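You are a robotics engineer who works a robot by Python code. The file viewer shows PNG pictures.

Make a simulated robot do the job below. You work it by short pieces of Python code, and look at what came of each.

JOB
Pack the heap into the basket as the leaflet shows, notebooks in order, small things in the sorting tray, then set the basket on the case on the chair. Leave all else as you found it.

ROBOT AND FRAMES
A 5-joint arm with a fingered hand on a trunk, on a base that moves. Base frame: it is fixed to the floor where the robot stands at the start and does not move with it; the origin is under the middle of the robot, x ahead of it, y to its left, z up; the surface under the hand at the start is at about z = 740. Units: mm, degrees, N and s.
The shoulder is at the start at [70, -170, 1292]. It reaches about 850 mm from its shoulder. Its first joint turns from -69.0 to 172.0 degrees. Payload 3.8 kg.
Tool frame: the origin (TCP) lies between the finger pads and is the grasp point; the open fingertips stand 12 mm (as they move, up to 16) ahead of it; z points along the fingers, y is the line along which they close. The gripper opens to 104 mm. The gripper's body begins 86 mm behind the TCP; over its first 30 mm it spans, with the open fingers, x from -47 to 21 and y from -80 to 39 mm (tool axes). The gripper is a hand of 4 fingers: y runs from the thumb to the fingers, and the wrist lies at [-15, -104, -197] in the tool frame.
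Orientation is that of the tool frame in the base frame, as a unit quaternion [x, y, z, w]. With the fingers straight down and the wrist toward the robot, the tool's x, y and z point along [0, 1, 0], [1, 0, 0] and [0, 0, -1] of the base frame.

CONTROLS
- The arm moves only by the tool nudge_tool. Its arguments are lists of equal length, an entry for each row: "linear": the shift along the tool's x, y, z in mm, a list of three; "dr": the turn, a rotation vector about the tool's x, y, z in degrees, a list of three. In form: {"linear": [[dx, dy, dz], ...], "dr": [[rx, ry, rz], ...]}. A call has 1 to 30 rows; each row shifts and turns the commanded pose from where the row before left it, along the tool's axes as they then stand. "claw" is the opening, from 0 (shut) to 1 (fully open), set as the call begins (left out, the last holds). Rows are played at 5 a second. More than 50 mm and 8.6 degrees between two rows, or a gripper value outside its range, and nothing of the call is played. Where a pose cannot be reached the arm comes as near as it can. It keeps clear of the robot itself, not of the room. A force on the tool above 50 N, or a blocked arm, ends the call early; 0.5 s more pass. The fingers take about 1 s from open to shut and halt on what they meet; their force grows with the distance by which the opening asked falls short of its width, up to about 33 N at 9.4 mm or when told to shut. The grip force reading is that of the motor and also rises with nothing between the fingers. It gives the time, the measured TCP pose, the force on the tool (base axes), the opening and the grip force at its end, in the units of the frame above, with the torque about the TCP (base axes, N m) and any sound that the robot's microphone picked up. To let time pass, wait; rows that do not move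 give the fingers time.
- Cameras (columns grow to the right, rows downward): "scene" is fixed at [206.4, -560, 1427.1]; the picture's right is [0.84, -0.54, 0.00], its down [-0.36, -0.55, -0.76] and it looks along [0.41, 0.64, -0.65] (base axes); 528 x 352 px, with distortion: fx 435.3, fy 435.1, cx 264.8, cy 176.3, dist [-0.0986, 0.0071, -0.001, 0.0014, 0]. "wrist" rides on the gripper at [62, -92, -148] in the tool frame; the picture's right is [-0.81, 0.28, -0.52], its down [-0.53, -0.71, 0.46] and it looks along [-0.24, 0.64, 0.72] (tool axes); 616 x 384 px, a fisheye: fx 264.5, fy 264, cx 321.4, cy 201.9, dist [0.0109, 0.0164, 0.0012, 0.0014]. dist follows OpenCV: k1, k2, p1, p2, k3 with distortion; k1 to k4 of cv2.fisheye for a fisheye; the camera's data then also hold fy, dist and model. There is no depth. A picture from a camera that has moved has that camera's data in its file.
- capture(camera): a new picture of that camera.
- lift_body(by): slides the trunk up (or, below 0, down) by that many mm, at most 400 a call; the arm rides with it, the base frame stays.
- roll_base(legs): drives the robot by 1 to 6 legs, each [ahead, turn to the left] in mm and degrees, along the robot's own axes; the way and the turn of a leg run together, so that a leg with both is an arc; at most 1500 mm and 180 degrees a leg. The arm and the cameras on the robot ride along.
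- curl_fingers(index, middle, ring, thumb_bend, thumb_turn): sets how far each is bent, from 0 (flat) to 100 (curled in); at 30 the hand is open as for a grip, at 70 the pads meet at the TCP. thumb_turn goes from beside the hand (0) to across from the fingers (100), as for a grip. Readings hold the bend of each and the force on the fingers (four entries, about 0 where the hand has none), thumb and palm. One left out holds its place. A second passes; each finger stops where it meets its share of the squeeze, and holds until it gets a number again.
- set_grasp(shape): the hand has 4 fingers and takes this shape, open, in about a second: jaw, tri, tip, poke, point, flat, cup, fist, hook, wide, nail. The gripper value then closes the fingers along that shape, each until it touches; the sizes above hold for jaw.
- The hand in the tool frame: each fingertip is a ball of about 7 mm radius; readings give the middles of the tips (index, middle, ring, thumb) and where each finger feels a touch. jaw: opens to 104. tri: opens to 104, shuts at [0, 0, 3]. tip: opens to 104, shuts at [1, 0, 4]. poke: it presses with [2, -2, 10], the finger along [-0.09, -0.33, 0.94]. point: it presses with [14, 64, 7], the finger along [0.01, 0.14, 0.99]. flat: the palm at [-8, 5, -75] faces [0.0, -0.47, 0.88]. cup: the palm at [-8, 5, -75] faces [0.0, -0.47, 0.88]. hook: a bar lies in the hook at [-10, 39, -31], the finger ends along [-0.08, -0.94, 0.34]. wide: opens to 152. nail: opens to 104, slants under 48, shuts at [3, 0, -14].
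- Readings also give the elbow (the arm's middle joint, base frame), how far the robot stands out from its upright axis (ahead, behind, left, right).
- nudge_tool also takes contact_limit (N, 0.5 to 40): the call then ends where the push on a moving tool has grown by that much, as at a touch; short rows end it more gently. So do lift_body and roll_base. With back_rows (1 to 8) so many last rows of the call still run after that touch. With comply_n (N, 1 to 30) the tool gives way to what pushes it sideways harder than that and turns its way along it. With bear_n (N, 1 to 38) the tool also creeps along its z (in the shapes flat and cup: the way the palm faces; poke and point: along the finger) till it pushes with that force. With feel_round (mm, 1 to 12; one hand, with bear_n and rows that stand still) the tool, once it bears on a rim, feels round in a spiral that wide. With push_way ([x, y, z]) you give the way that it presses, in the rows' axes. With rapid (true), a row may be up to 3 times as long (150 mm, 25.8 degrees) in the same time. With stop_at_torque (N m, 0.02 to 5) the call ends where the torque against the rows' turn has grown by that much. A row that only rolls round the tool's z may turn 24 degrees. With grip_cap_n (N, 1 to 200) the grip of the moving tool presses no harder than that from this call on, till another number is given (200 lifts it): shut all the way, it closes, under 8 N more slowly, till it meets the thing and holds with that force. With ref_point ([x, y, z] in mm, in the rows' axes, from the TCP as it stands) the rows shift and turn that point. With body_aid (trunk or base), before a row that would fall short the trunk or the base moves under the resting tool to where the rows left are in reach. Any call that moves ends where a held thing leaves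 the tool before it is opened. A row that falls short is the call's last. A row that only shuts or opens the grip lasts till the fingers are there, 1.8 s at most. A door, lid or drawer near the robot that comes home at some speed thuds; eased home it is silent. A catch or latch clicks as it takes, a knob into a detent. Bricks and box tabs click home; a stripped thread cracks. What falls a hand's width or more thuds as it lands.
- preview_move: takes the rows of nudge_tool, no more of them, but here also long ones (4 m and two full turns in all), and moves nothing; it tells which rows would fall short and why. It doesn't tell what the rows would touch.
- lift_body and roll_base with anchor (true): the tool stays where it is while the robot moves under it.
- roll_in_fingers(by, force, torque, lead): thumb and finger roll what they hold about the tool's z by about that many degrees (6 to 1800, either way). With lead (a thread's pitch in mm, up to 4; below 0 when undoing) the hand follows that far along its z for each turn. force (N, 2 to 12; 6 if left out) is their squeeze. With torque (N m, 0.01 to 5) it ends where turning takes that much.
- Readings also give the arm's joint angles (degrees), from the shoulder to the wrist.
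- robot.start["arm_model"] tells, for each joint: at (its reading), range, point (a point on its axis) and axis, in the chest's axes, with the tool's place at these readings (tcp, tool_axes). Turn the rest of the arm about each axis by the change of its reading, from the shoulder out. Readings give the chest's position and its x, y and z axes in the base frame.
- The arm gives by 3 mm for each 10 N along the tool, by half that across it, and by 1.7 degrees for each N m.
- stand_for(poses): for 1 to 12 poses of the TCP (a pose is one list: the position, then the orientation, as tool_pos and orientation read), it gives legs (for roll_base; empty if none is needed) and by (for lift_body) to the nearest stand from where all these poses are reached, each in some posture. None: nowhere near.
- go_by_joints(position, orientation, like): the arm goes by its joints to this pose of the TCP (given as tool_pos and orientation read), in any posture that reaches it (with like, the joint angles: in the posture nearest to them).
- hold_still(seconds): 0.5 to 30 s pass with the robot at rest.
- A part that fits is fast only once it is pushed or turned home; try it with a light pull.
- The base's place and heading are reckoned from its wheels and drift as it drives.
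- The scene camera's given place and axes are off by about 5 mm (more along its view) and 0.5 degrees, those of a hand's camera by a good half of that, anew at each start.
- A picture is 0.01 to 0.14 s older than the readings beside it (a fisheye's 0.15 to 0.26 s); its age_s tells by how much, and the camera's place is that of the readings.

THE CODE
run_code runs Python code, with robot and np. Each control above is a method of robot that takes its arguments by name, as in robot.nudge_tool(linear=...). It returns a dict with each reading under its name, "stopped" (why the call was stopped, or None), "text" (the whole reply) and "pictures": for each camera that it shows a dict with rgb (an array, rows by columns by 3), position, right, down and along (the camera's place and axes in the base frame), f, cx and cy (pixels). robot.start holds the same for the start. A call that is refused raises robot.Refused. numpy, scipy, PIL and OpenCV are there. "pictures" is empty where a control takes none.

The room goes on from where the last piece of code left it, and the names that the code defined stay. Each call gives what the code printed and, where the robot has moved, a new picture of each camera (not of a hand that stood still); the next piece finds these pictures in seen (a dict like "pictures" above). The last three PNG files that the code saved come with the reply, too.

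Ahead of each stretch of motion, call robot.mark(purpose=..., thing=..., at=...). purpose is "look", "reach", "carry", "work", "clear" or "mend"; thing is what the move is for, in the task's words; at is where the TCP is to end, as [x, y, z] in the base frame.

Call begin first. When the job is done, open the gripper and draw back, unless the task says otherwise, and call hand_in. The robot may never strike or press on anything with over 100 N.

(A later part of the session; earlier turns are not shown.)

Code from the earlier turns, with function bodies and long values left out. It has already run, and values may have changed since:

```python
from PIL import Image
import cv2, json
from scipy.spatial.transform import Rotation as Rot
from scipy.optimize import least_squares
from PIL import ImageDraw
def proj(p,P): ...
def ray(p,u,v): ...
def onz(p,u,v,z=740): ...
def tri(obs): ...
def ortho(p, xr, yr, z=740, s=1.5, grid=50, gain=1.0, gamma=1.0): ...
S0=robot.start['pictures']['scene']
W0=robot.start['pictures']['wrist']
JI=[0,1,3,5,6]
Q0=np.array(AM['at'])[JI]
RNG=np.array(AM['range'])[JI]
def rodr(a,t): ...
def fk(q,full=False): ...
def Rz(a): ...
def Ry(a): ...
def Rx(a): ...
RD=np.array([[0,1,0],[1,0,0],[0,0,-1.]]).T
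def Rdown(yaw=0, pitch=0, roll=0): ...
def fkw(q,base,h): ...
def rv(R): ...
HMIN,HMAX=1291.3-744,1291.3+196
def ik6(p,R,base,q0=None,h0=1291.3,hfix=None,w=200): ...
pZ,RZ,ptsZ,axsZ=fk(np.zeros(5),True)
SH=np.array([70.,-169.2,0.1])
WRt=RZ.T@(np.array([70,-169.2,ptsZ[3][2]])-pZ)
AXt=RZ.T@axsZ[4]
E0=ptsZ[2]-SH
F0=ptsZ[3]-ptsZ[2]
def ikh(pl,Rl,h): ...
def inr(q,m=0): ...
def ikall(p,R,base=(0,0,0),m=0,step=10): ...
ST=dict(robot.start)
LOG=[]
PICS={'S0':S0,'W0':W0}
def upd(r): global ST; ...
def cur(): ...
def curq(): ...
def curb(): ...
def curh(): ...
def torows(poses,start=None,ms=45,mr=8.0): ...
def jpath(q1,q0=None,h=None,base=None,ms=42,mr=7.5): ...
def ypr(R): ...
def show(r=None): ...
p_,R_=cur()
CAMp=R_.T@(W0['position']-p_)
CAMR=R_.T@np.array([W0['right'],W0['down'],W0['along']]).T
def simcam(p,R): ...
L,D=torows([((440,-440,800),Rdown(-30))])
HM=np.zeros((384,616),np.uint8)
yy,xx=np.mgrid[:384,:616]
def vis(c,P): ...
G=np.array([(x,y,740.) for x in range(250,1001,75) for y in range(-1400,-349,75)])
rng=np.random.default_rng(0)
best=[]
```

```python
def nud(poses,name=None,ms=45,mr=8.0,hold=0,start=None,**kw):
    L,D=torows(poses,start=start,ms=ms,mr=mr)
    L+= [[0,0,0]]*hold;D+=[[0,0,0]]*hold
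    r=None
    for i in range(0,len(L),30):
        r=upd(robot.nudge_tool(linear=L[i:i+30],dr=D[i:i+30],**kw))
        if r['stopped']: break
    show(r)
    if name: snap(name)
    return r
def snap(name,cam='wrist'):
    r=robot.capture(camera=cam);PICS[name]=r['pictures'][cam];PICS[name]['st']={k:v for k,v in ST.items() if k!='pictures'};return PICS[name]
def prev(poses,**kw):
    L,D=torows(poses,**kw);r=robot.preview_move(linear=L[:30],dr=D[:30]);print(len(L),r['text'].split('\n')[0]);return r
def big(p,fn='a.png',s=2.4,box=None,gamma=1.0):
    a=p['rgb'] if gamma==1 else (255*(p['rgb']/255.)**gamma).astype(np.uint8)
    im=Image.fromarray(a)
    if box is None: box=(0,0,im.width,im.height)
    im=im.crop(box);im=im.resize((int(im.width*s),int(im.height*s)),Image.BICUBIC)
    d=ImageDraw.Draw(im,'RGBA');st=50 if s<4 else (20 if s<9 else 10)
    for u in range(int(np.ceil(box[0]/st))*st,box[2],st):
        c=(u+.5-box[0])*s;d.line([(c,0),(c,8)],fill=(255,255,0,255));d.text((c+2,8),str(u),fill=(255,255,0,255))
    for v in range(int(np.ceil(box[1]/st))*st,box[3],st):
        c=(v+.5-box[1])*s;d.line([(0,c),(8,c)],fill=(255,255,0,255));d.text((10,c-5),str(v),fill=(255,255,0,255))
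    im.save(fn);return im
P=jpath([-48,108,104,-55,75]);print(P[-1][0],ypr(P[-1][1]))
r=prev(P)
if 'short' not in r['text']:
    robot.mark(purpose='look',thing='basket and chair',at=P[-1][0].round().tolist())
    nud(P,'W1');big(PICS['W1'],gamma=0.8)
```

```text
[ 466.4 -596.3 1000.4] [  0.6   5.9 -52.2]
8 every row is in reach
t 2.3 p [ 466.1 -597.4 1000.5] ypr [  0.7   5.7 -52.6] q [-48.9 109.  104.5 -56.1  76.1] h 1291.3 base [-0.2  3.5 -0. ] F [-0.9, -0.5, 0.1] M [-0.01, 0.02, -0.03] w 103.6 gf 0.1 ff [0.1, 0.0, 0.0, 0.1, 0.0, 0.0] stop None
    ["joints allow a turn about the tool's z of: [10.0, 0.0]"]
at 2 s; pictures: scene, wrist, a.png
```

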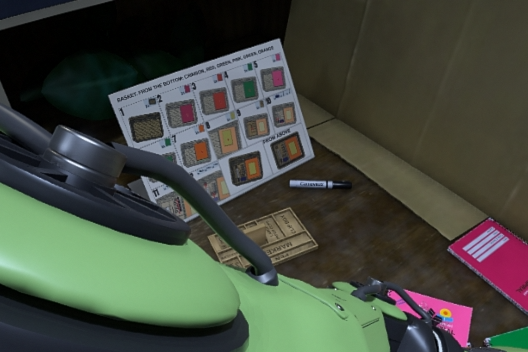

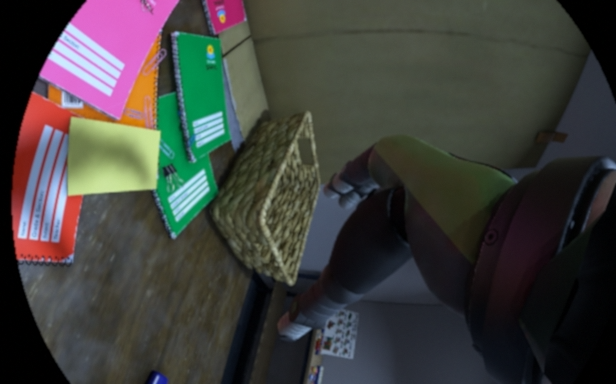

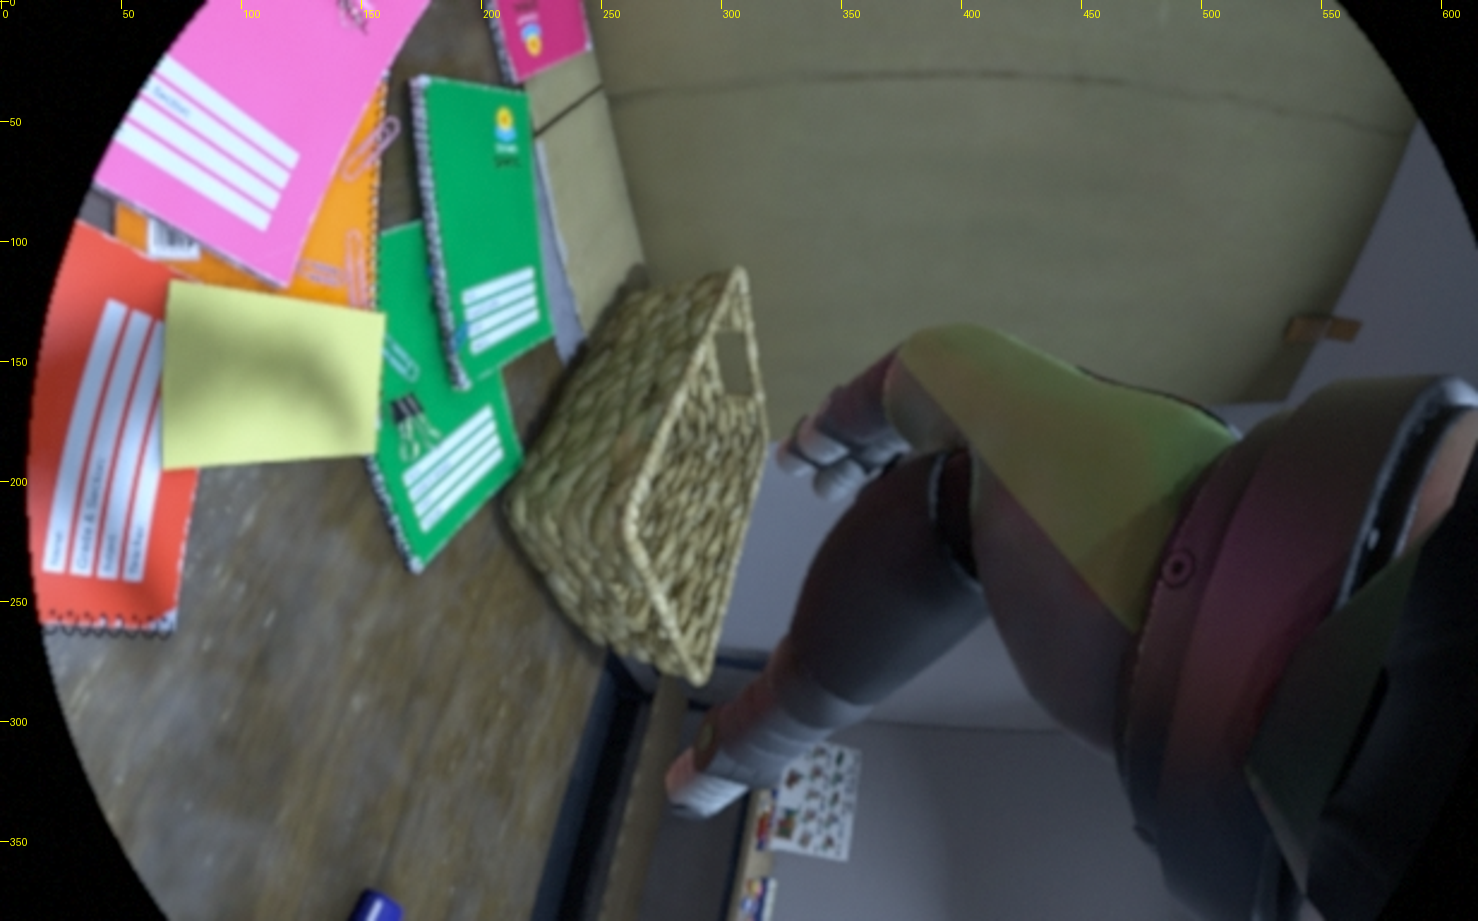

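```python
W1=PICS['W1'];S1=snap('S1','scene')
ortho(W1,(200,1100),(-1300,-200),z=745,s=1.35,gamma=0.8).save('a.png')
big(W1,'b.png',s=6,box=(60,0,280,250))
# rectify leaflet
def rect(p,quad,size):
    K=np.array([[p['f'],0,p['cx']],[0,p['fy'],p['cy']],[0,0,1]])
    rays=np.array([ray(p,*q) for q in quad]);c=rays.mean(0);c/=np.linalg.norm(c);e1=np.cross(c,[0,0,1.]);e1/=np.linalg.norm(e1);e2=np.cross(c,e1)
    n=np.stack([rays@e1/(rays@c),rays@e2/(rays@c)],1).astype(np.float32)
    Hh=cv2.getPerspectiveTransform(np.float32([[0,0],[size[0],0],[size[0],size[1]],[0,size[1]]]),n)
    y,x=np.mgrid[:size[1],:size[0]];v=np.stack([x,y,np.ones_like(x)],-1)@Hh.T;v=v[...,:2]/v[...,2:]
    P=p['position']+1000*(c+v[...,:1]*e1+v[...,1:]*e2);uv=proj(p,P).astype(np.float32)
    return cv2.remap(p['rgb'],uv[...,0],uv[...,1],cv2.INTER_LANCZOS4)
Image.fromarray(np.clip(rect(S1,[(108,94.5),(279,38),(314,156),(168,230)],(1400,1000))*1.4,0,255).astype(np.uint8)).save('c.png')
```

```text
at 2 s; pictures: a.png, b.png, c.png
```

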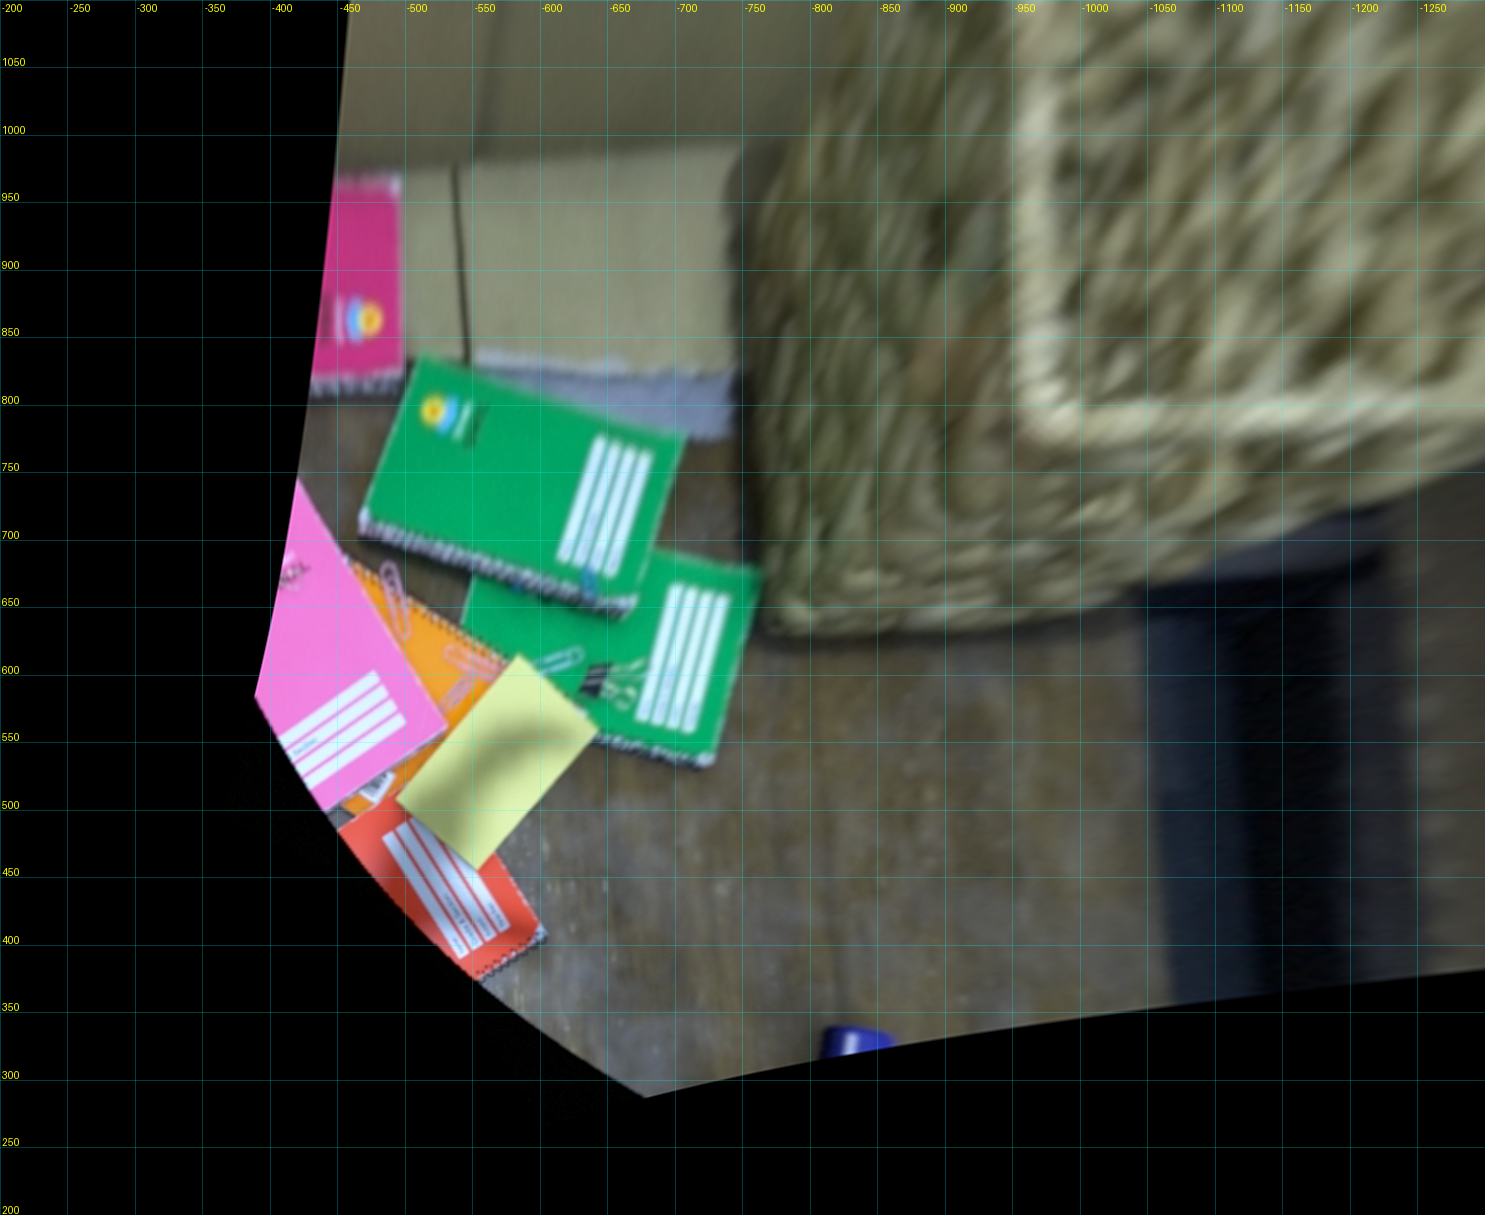

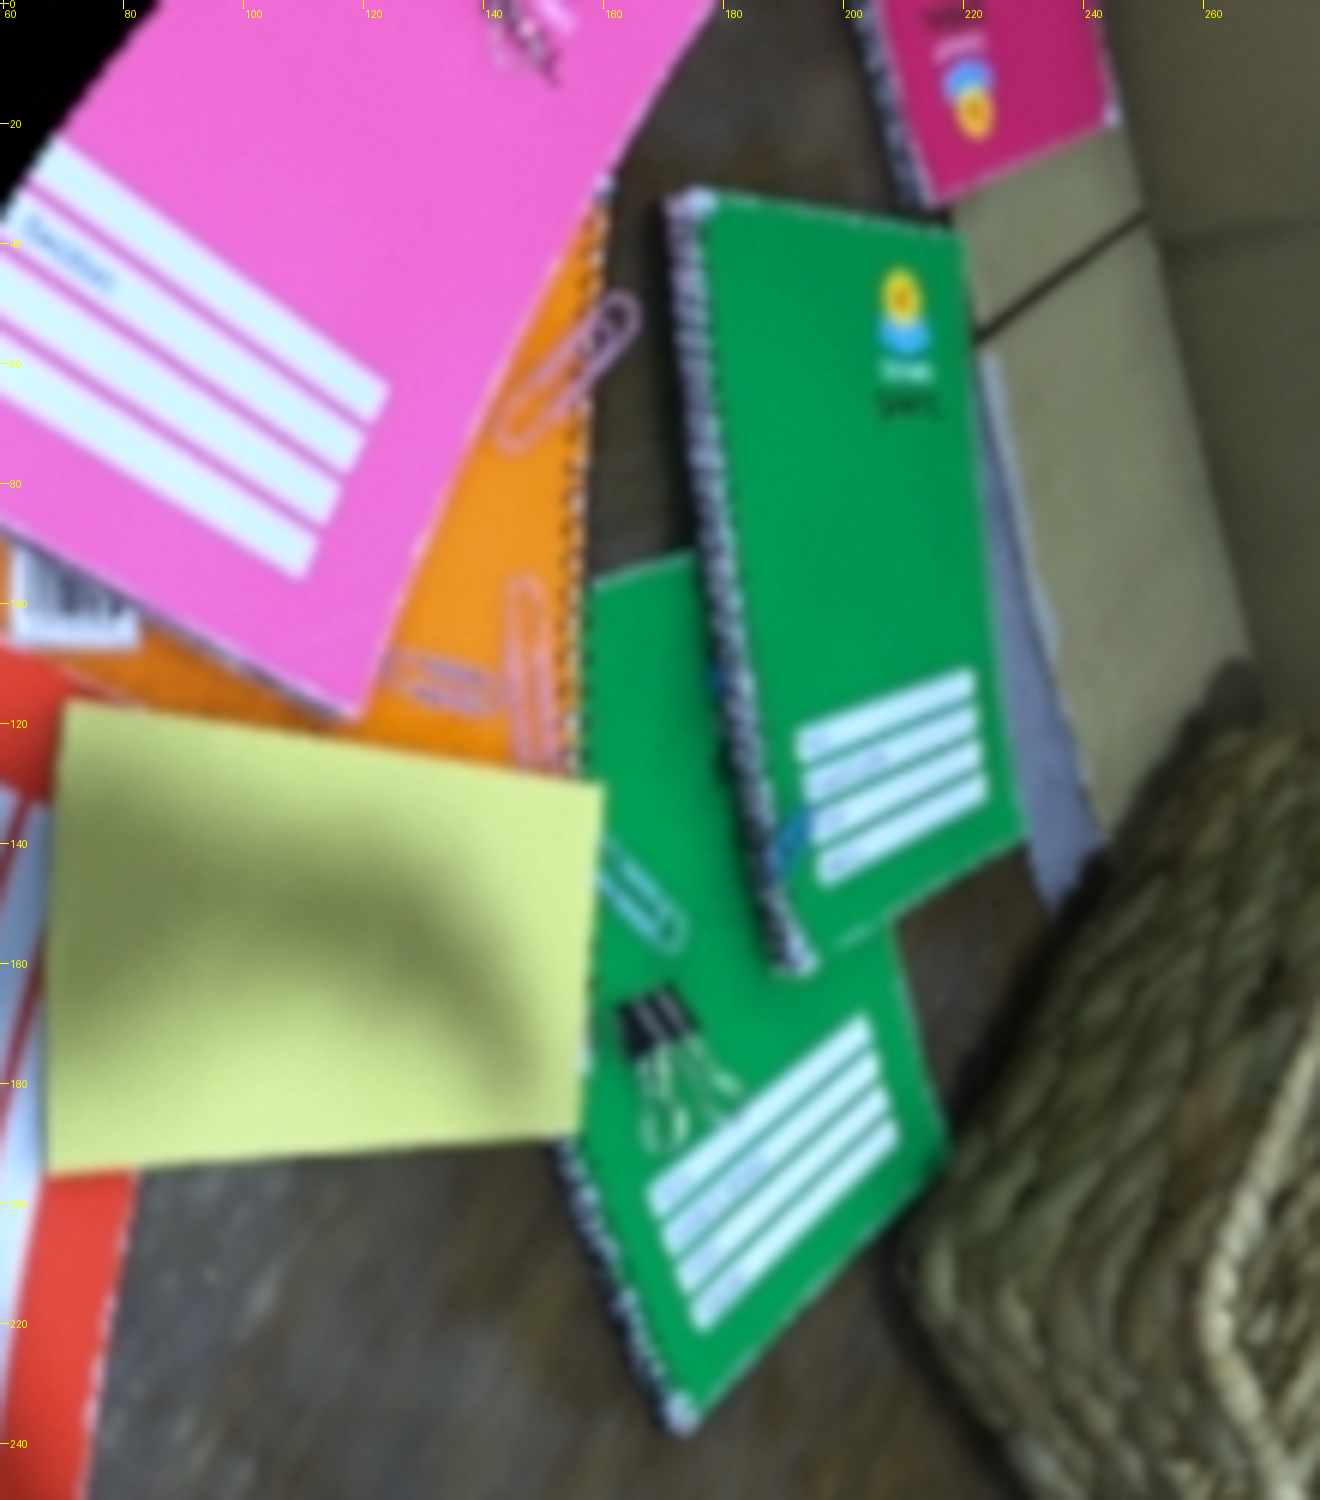

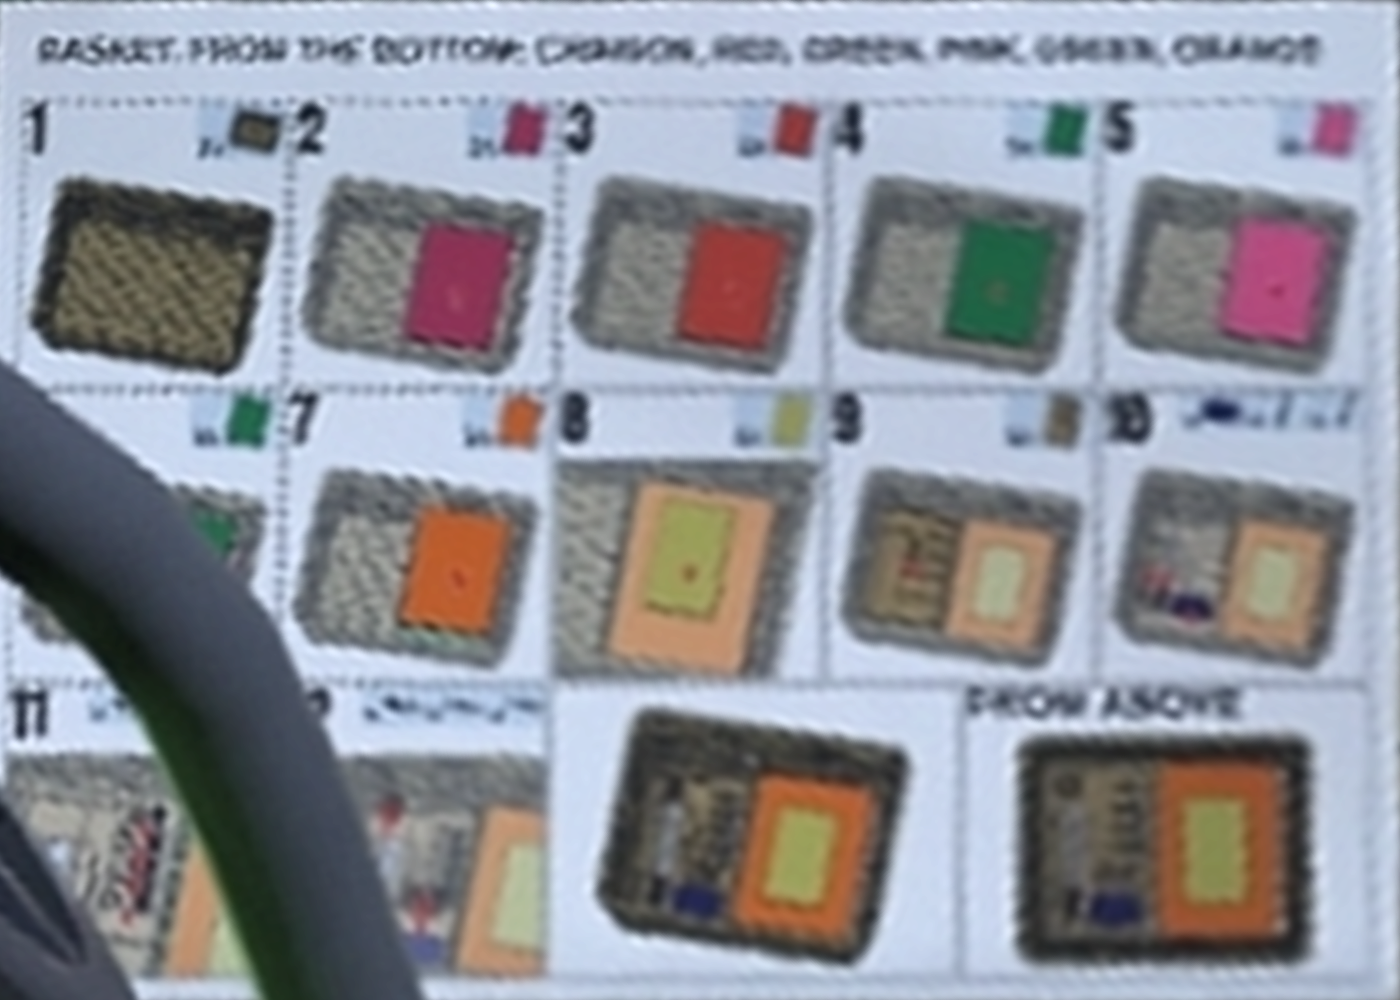

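```python
def persp(p,az,el,f=500,W=1200,H=900,gamma=0.7,up=None):
    a=Rz(az)@Ry(-el)@np.array([1.,0,0]);r=Rz(az)@np.array([0,-1.,0]);d=np.cross(a,r)
    y,x=np.mgrid[:H,:W];P=p['position']+a*f+(x[...,None]-W/2)*r+(y[...,None]-H/2)*d
    uv=proj(p,P).astype(np.float32);o=cv2.remap(p['rgb'],uv[...,0],uv[...,1],cv2.INTER_CUBIC)
    return Image.fromarray((255*(o/255.)**gamma).astype(np.uint8))
persp(W1,-60,-15,f=800,gamma=0.55).save('a.png')
big(S1,'b.png',s=2.8,gamma=0.45)
for n,uv in dict(a=(262,222),b=(290,285),c=(308,111),d=(319,175)).items(): print(n,[onz(W1,*uv,z) for z in (830,850,870)])
for n,uv in dict(a=(210,212),b=(252,268),c=(262,120)).items(): print(n,onz(W1,*uv,738))
print(tri([(W0,463,141.5),(W1,308,111)]))
print(tri([(W0,418,309),(W1,174,238)]))
print(tri([(W0,350.5,362),(W1,72,262)]))
print(tri([(W0,306,264),(W1,71,116)]))
print(tri([(W0,335,248),(W1,119,119)]))
print(tri([(W0,328,161),(W1,173,32)]))
print(tri([(W0,357,138),(W1,220,39)]))
print(tri([(W0,353,137),(W1,215,34)]))
```

```text
a [array([ 661.5, -824.7,  830. ]), array([ 632.5, -786.9,  850. ]), array([ 603.5, -749. ,  870. ])]
b [array([  673.5, -1125.5,   830. ]), array([  643.4, -1057.8,   850. ]), array([ 613.2, -990.2,  870. ])]
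c [array([1090.5, -807.4,  830. ]), array([1019. , -771.3,  850. ]), array([ 947.5, -735.2,  870. ])]
d [array([ 1136.4, -1108.4,   830. ]), array([ 1060.3, -1042.4,   850. ]), array([ 984.3, -976.5,  870. ])]
a [ 638.8 -782.3  738. ]
b [  668.2 -1043.6   738. ]
c [ 953.7 -762.9  738. ]
(array([ 968.5, -746.6,  865.1]), [array([-0.4,  0. ]), array([0.4, 0.2])])
(array([ 552.4, -757.3,  714.2]), [array([ 0.4, -0.2]), array([-0.5,  0.1])])
(array([ 410.3, -617.6,  722.6]), [array([ 0.2, -0.2]), array([-0.3,  0.2])])
(array([ 512.2, -493.6,  738.8]), [array([0.1, 0.5]), array([ 0.2, -0.7])])
(array([ 574.5, -537.4,  723.2]), [array([ 0.8, -0.8]), array([-1.2,  0.4])])
(array([ 729.6, -467. ,  730.4]), [array([0. , 0.3]), array([ 0.3, -0.3])])
(array([ 912.1, -522.8,  698.4]), [array([ 0.5, -0.3]), array([-0.6, -0.1])])
(array([ 875.8, -504.7,  714.1]), [array([-0.1,  0.3]), array([ 0.4, -0.2])])
at 2 s; pictures: a.png, b.png
```

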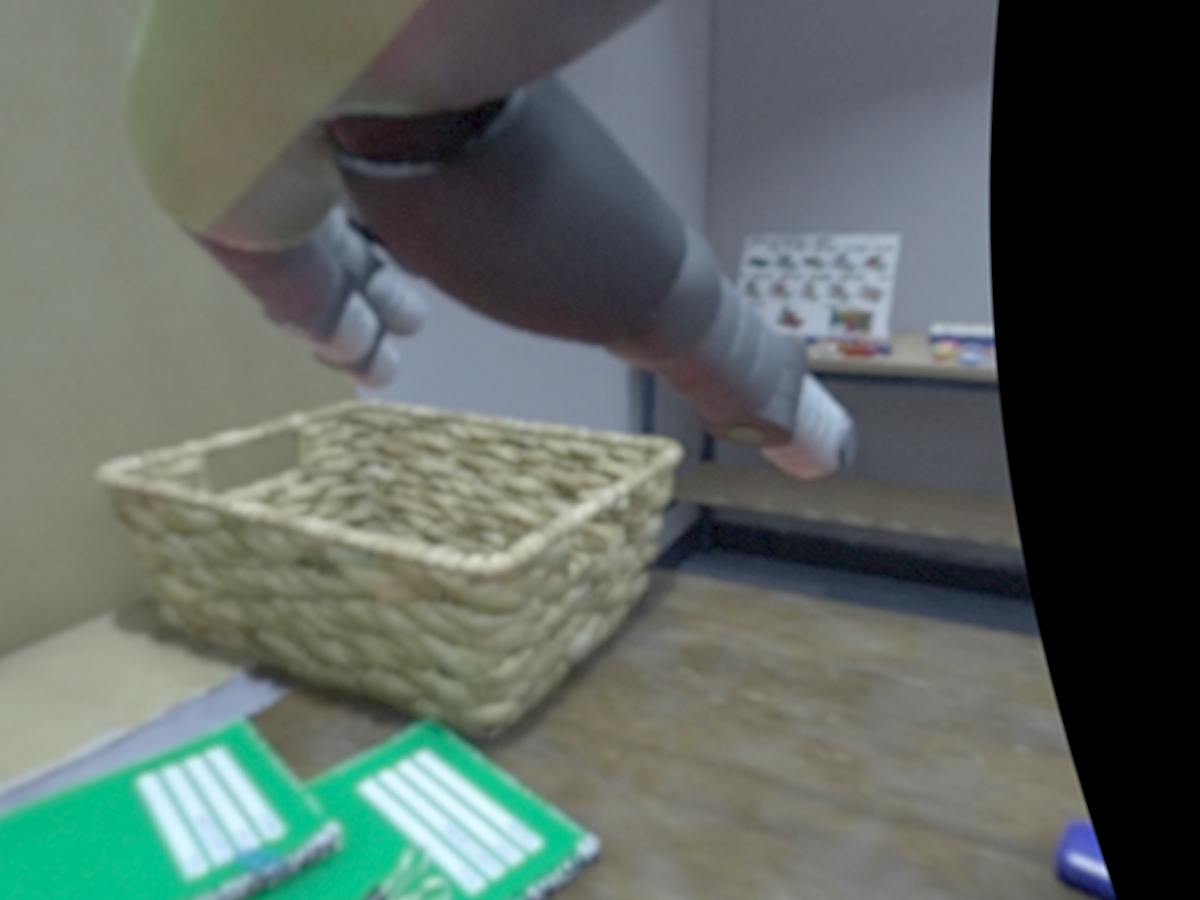

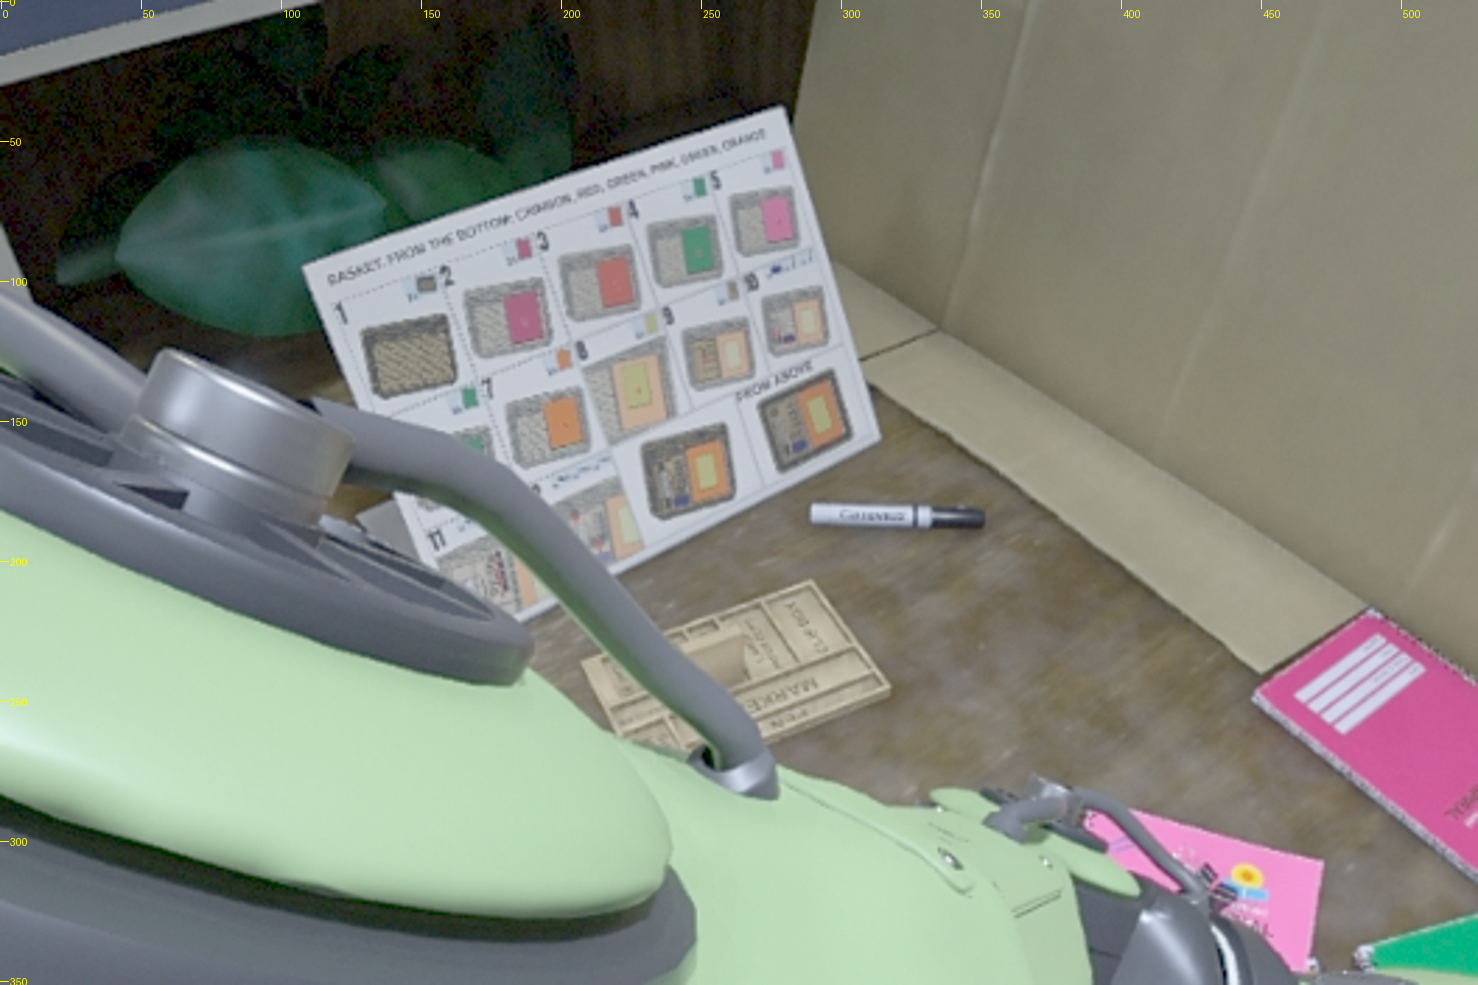

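```python
LB0=onz(S0,314,156,740);LB1=onz(S0,173,228,740);print(LB0,LB1)
# leaflet A3 leaning back
def ff(x):
    e=(LB0-LB1)/np.linalg.norm(LB0-LB1);n=np.array([-e[1],e[0],0]);up=x[0]*n+np.array([0,0,x[1]])
    return np.r_[proj(S0,LB0+up)-[279,38],proj(S0,LB1+up)-[108,94.5]]
r=least_squares(ff,[100,280]);print(r.x,r.fun)
e=(LB0-LB1);n=np.array([-e[1],e[0],0])/np.linalg.norm(e);LUP=r.x[0]*n+np.array([0,0,r.x[1]])
GL=np.array([LB1+e*a+LUP*b for a in np.linspace(0,1,5) for b in (0,.3,.6)])
GT=np.array([(x,y,750.) for x in (420,520,620) for y in (-130,-60,10)])
best=[]
for i in range(60000):
    q=rng.uniform(RNG[:,0]+8,RNG[:,1]-8)
    if q[0]>70: continue
    p,R,pts,_=fk(q,True);p=p+[0,0,1291.3]
    if p[2]<900 or p[0]>750 or p[0]<300 or p[1]>0 or p[1]<-400: continue
    c=simcam(p,R)
    if c['position'][2]<880 or c['position'][1]>-20 or pts[3][0]<250: continue
    a=vis(c,GL).mean();b=vis(c,GT).mean();d=np.linalg.norm(GL-c['position'],axis=1).mean()
    best.append((a+b-d/400,q,p,ypr(R),c['position'],c['along']*100,round(a,2),round(b,2),round(d)))
best.sort(key=lambda a:-a[0])
for b in best[:14]: print(*b[1:])
```

```text
[789.2 106.3 740. ] [383.6  73.1 740. ]
[166.5 256.3] [-4.2  1.2  7.9 -3. ]
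[ -6.2  -8.2 132.6 -93.   36.4] [414.7 -86.5 908.8] [-28.2 -12.4  26.6] [ 360.9  -69.4 1086.7] [ 46.  -12.8 -87.9] 1.0 0.89 430
[  68.5   -5.7   23.3 -104.1    9.7] [597.5 -87.2 967. ] [ -4.2 -49.4   0. ] [ 655.4  -28.  1134.4] [-15.  -23.6 -96. ] 0.87 0.89 398
[  4.9  -4.6 134.3 -91.3  -6.2] [ 475.  -130.3  977.5] [ 4.5 11.  -0.1] [ 351.2  -76.6 1106.5] [ 78.7 -18.5 -58.8] 0.87 1.0 451
[  37.3  -11.5  106.1 -104.8  -35.3] [ 595.3  -75.6 1060.7] [ 34.7   1.1 -13.4] [ 462.6  -50.5 1189.6] [ 77.1   3.8 -63.5] 0.87 1.0 461
[  1.6   1.1 130.1 -99.1  26.3] [ 438.7 -147.6  920.1] [-21.   -6.4  12.9] [ 380.   -94.7 1089.2] [ 48.9 -27.1 -82.9] 0.8 1.0 437
[  28.    -9.6  102.4 -106.6   -1.6] [542.4 -68.  959.2] [  7.8 -12.5   8. ] [ 481.   -34.  1132.2] [ 48.   -7.9 -87.3] 0.93 0.78 404
[ -9.7  -8.2 130.7 -66.2 -48.3] [ 460.8 -142.5  917.9] [ 34.6   9.7 -31.3] [298.  -94.8 995.9] [ 92.3  -7.6 -37.6] 0.73 1.0 429
[ 13.8  -2.2 131.1 -98.5  -7.8] [ 500.9 -144.5 1005. ] [ 6.5  9.3 -3.6] [ 379.   -85.5 1133.5] [ 77.7 -20.4 -59.6] 0.8 1.0 462
[ 13.3  -9.  110.7 -89.4 -82.5] [ 537.4 -127.1  909.6] [ 65.3 -18.1 -34.5] [ 387.7 -125.  1021.1] [ 75.4  17.  -63.5] 0.67 1.0 413
[ -53.   128.7  121.5   26.  -148.7] [ 331.2 -164.5 1004.4] [-35.4 -75.   36.9] [ 413.1 -270.6 1134.4] [-29.9  50.5 -81. ] 1.0 1.0 567
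[ 17.1  -4.2 117.1 -99.8 -47.2] [ 518.  -151.4  950.5] [ 38.4  -8.5 -21.8] [ 388.8 -108.1 1078.1] [ 74.1  -4.8 -67. ] 0.67 1.0 434
[-50.2 122.5 122.5  -0.3 144. ] [ 379.  -226.9  961.8] [  3.8 -19.   32.4] [ 345.6 -255.8 1143.2] [ 35.4  20.4 -91.3] 1.0 1.0 584
[ 69.1  -0.9  22.7 -96.   -2.4] [ 630.  -145.2  960.1] [  3.7 -41.1   0.7] [ 655.2  -81.9 1133.9] [  2.1 -23.7 -97.1] 0.6 1.0 424
[-30.7  64.4 124.3  15.5 -16. ] [ 442.7 -221.6 1034.4] [ 93.7  16.6 -73.5] [ 287.1 -315.   990.8] [72.5 65.6 21.2] 1.0 1.0 586
at 2 s; pictures: none, as the robot has not moved
```

```python
G1=np.array([(x,y,740.) for x in (100,200,300,400) for y in range(-700,301,100)])
G2=np.array([(x,y,500.) for x in (-400,0,400) for y in (600,900,1200)])
best=[]
qc=curq()
for i in range(60000):
    q=Q0+rng.uniform(-1,1,5)*[25,35,40,70,70]
    if not inr(q,6): continue
    p,R,pts,_=fk(q,True);p=p+[0,0,1291.3]
    if p[2]<930 or p[0]>650 or p[0]<290 or p[1]>-100: continue
    c=simcam(p,R)
    a=vis(c,G1).mean();b=vis(c,GT).mean();d=vis(c,G2).mean();e_=vis(c,GL).mean()
    best.append((1.5*a+b+.6*d+.3*e_,q,p,ypr(R),c['position'],c['along']*100,round(a,2),round(b,2),round(d,2),round(e_,2)))
best.sort(key=lambda a:-a[0])
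for b in best[:12]: print(*b[1:])
```

```text
[-47.1 124.5  79.9  54.9  78.6] [ 463.6 -402.9 1037. ] [62.3  0.1  7.3] [ 381.8 -464.3 1193.1] [ 43.4  49.9 -75. ] 0.8 1.0 1.0 1.0
[-58.6 113.6  73.3  56.   61.1] [ 389.5 -471.   941. ] [64.6  0.2  5.8] [ 306.5 -534.3 1095.7] [ 43.2  51.  -74.4] 0.82 1.0 0.89 1.0
[-58.2 115.   79.8  51.6  84. ] [ 379.8 -425.1  940.8] [49.  -3.4 20.1] [ 319.5 -481.9 1108.1] [ 37.8  46.1 -80.3] 0.77 1.0 1.0 1.0
[-42.5 134.7  86.9  53.8  79.7] [ 478.4 -343.7 1080.1] [71.8 -3.4  5.6] [ 406.6 -407.3 1240.2] [ 35.2  51.4 -78.2] 0.77 1.0 1.0 0.93
[-58.2 125.7  78.6  50.6  96.2] [ 424.2 -409.   969. ] [ 47.1 -11.5  20.4] [ 379.4 -446.7 1146.2] [ 30.9  36.5 -87.8] 0.77 1.0 1.0 0.93
[-57.7 133.2  81.   52.8 143.6] [ 433.8 -345.7 1002.8] [ 20.1 -32.8  36.8] [ 454.4 -379.5 1185.3] [  5.6  27.3 -96. ] 0.75 1.0 1.0 0.93
[-57.7 114.8  77.8  50.3 142.8] [ 397.4 -412.3  964.9] [  5.5 -27.9  42.3] [ 392.7 -466.8 1143.4] [ 21.   32.7 -92.1] 0.73 1.0 1.0 1.0
[-39.6 129.   87.7  54.6  89.8] [ 466.8 -344.8 1089.1] [60.9  0.7 11.8] [ 393.5 -412.  1247.1] [ 39.8  52.6 -75.2] 0.73 1.0 1.0 1.0
[-47.6 128.2  85.1  49.9  88.5] [ 460.2 -370.2 1030.9] [57.3 -3.7 12.3] [ 390.9 -422.9 1196.1] [ 39.2  45.3 -80.1] 0.73 1.0 1.0 1.0
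[-34.9 140.8  95.6  50.4 105.6] [ 466.5 -284.3 1129.1] [57.5 -7.9 14.9] [ 409.9 -330.5 1300.9] [ 33.   42.1 -84.5] 0.73 1.0 1.0 1.0
[-48.5 126.7  82.   54.1  92.7] [ 451.7 -380.5 1032.3] [53.7 -4.1 16.9] [ 390.3 -435.3 1199.8] [ 36.8  45.9 -80.9] 0.73 1.0 1.0 1.0
[-50.8 131.3  84.7  49.7  83. ] [ 457.9 -368.8 1015.4] [63.8 -6.2 10.7] [ 394.1 -420.5 1183.1] [ 34.2  45.3 -82.3] 0.8 0.89 1.0 1.0
at 2 s; pictures: none, as the robot has not moved
```

```python
GH=np.array([(x,y,745.) for x in (450,550,650,750) for y in range(-750,-349,80)])
best=[]
for i in range(30000):
    q=np.array([-50,112,92,-10,78])+rng.uniform(-1,1,5)*[14,20,25,25,25]
    if not inr(q,4): continue
    p,R=fkw(q,(0,0,0),1291.3)
    if p[2]<900 or p[1]<-720: continue
    c=simcam(p,R);d=np.linalg.norm(GH-c['position'],axis=1)
    el=((c['position'][2]-745)/d).mean()
    best.append((vis(c,GH).mean()-d.mean()/2000+el*.5,q,p,ypr(R),c['position'],c['along']*100,round(vis(c,GH).mean(),2),round(d.mean())))
best.sort(key=lambda a:-a[0])
for b in best[:5]: print(*b[1:])
qa=best[0][1];P=jpath(qa);r=prev(P);print(min(p[2] for p,R in P))
if 'short' not in r['text'] and min(p[2] for p,R in P)>880:
    robot.mark(purpose='look',thing='heap',at=P[-1][0].round().tolist())
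    nud(P,'W2');big(PICS['W2'],'a.png')
    P=jpath([-52,118,80,54,82]);r=prev(P);print(min(p[2] for p,R in P))
    if 'short' not in r['text'] and min(p[2] for p,R in P)>860:
        robot.mark(purpose='look',thing='table edge, tray and chair',at=P[-1][0].round().tolist())
        nud(P,'W3');big(PICS['W3'],'b.png',gamma=0.7)
```

```text
[-61.8 131.9  69.8   9.6  93.1] [ 574.2 -556.4  988.9] [ 25.2 -10.6 -27.5] [ 456.2 -473.7 1107.5] [ 71.9 -27.3 -63.9] 1.0 432
[-60.8 131.4  69.4  11.4  75.8] [ 577.5 -566.8  999. ] [ 37.7 -17.1 -34. ] [ 445.  -497.3 1110.7] [ 75.2 -18.9 -63.2] 1.0 435
[-58.  130.8  70.7  10.3  76.8] [ 584.5 -564.4 1016. ] [ 36.2 -14.3 -34.8] [ 448.5 -493.9 1122.7] [ 77.6 -19.4 -59.9] 1.0 445
[-57.6 128.7  67.5  14.4  92.4] [ 574.3 -573.1 1018.5] [ 24.3  -7.3 -25.8] [ 453.  -493.9 1136.2] [ 74.  -25.6 -62.2] 1.0 455
[-56.8 130.8  74.2   4.9  68. ] [ 591.3 -561.9 1021.9] [ 40.6 -17.5 -41.1] [ 445.6 -494.7 1117.4] [ 80.9 -17.8 -56. ] 1.0 441
6 every row is in reach
985.0112058494411
t 4.1 p [ 574.3 -552.9  988.4] ypr [ 25.1 -10.4 -27.3] q [-61.4 132.   70.8   8.8  93.5] h 1291.3 base [-0.2  3.5 -0. ] F [-0.1, -0.1, 0.0] M [-0.01, -0.02, -0.01] w 103.7 gf 0.2 ff [0.0, 0.0, 0.1, 0.1, 0.1, 0.1] stop None
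    ["joints allow a turn about the tool's z of: [0.0, 0.0]"]
7 every row is in reach
969.1090670520641
t 5.9 p [ 419.4 -409.   987.1] ypr [54.6  0.2 14.8] q [-51.9 118.4  81.2  52.8  81.9] h 1292.0 base [-0.2  3.5 -0. ] F [0.1, -0.2, -0.5] M [-0.02, -0.03, -0.02] w 103.7 gf 0.1 ff [0.0, 0.0, 0.0, 0.1, 0.0, 0.0] stop None
    ["joints allow a turn about the tool's z of: [0.0, 0.0]"]
at 6 s; pictures: scene, wrist, a.png, b.png
```

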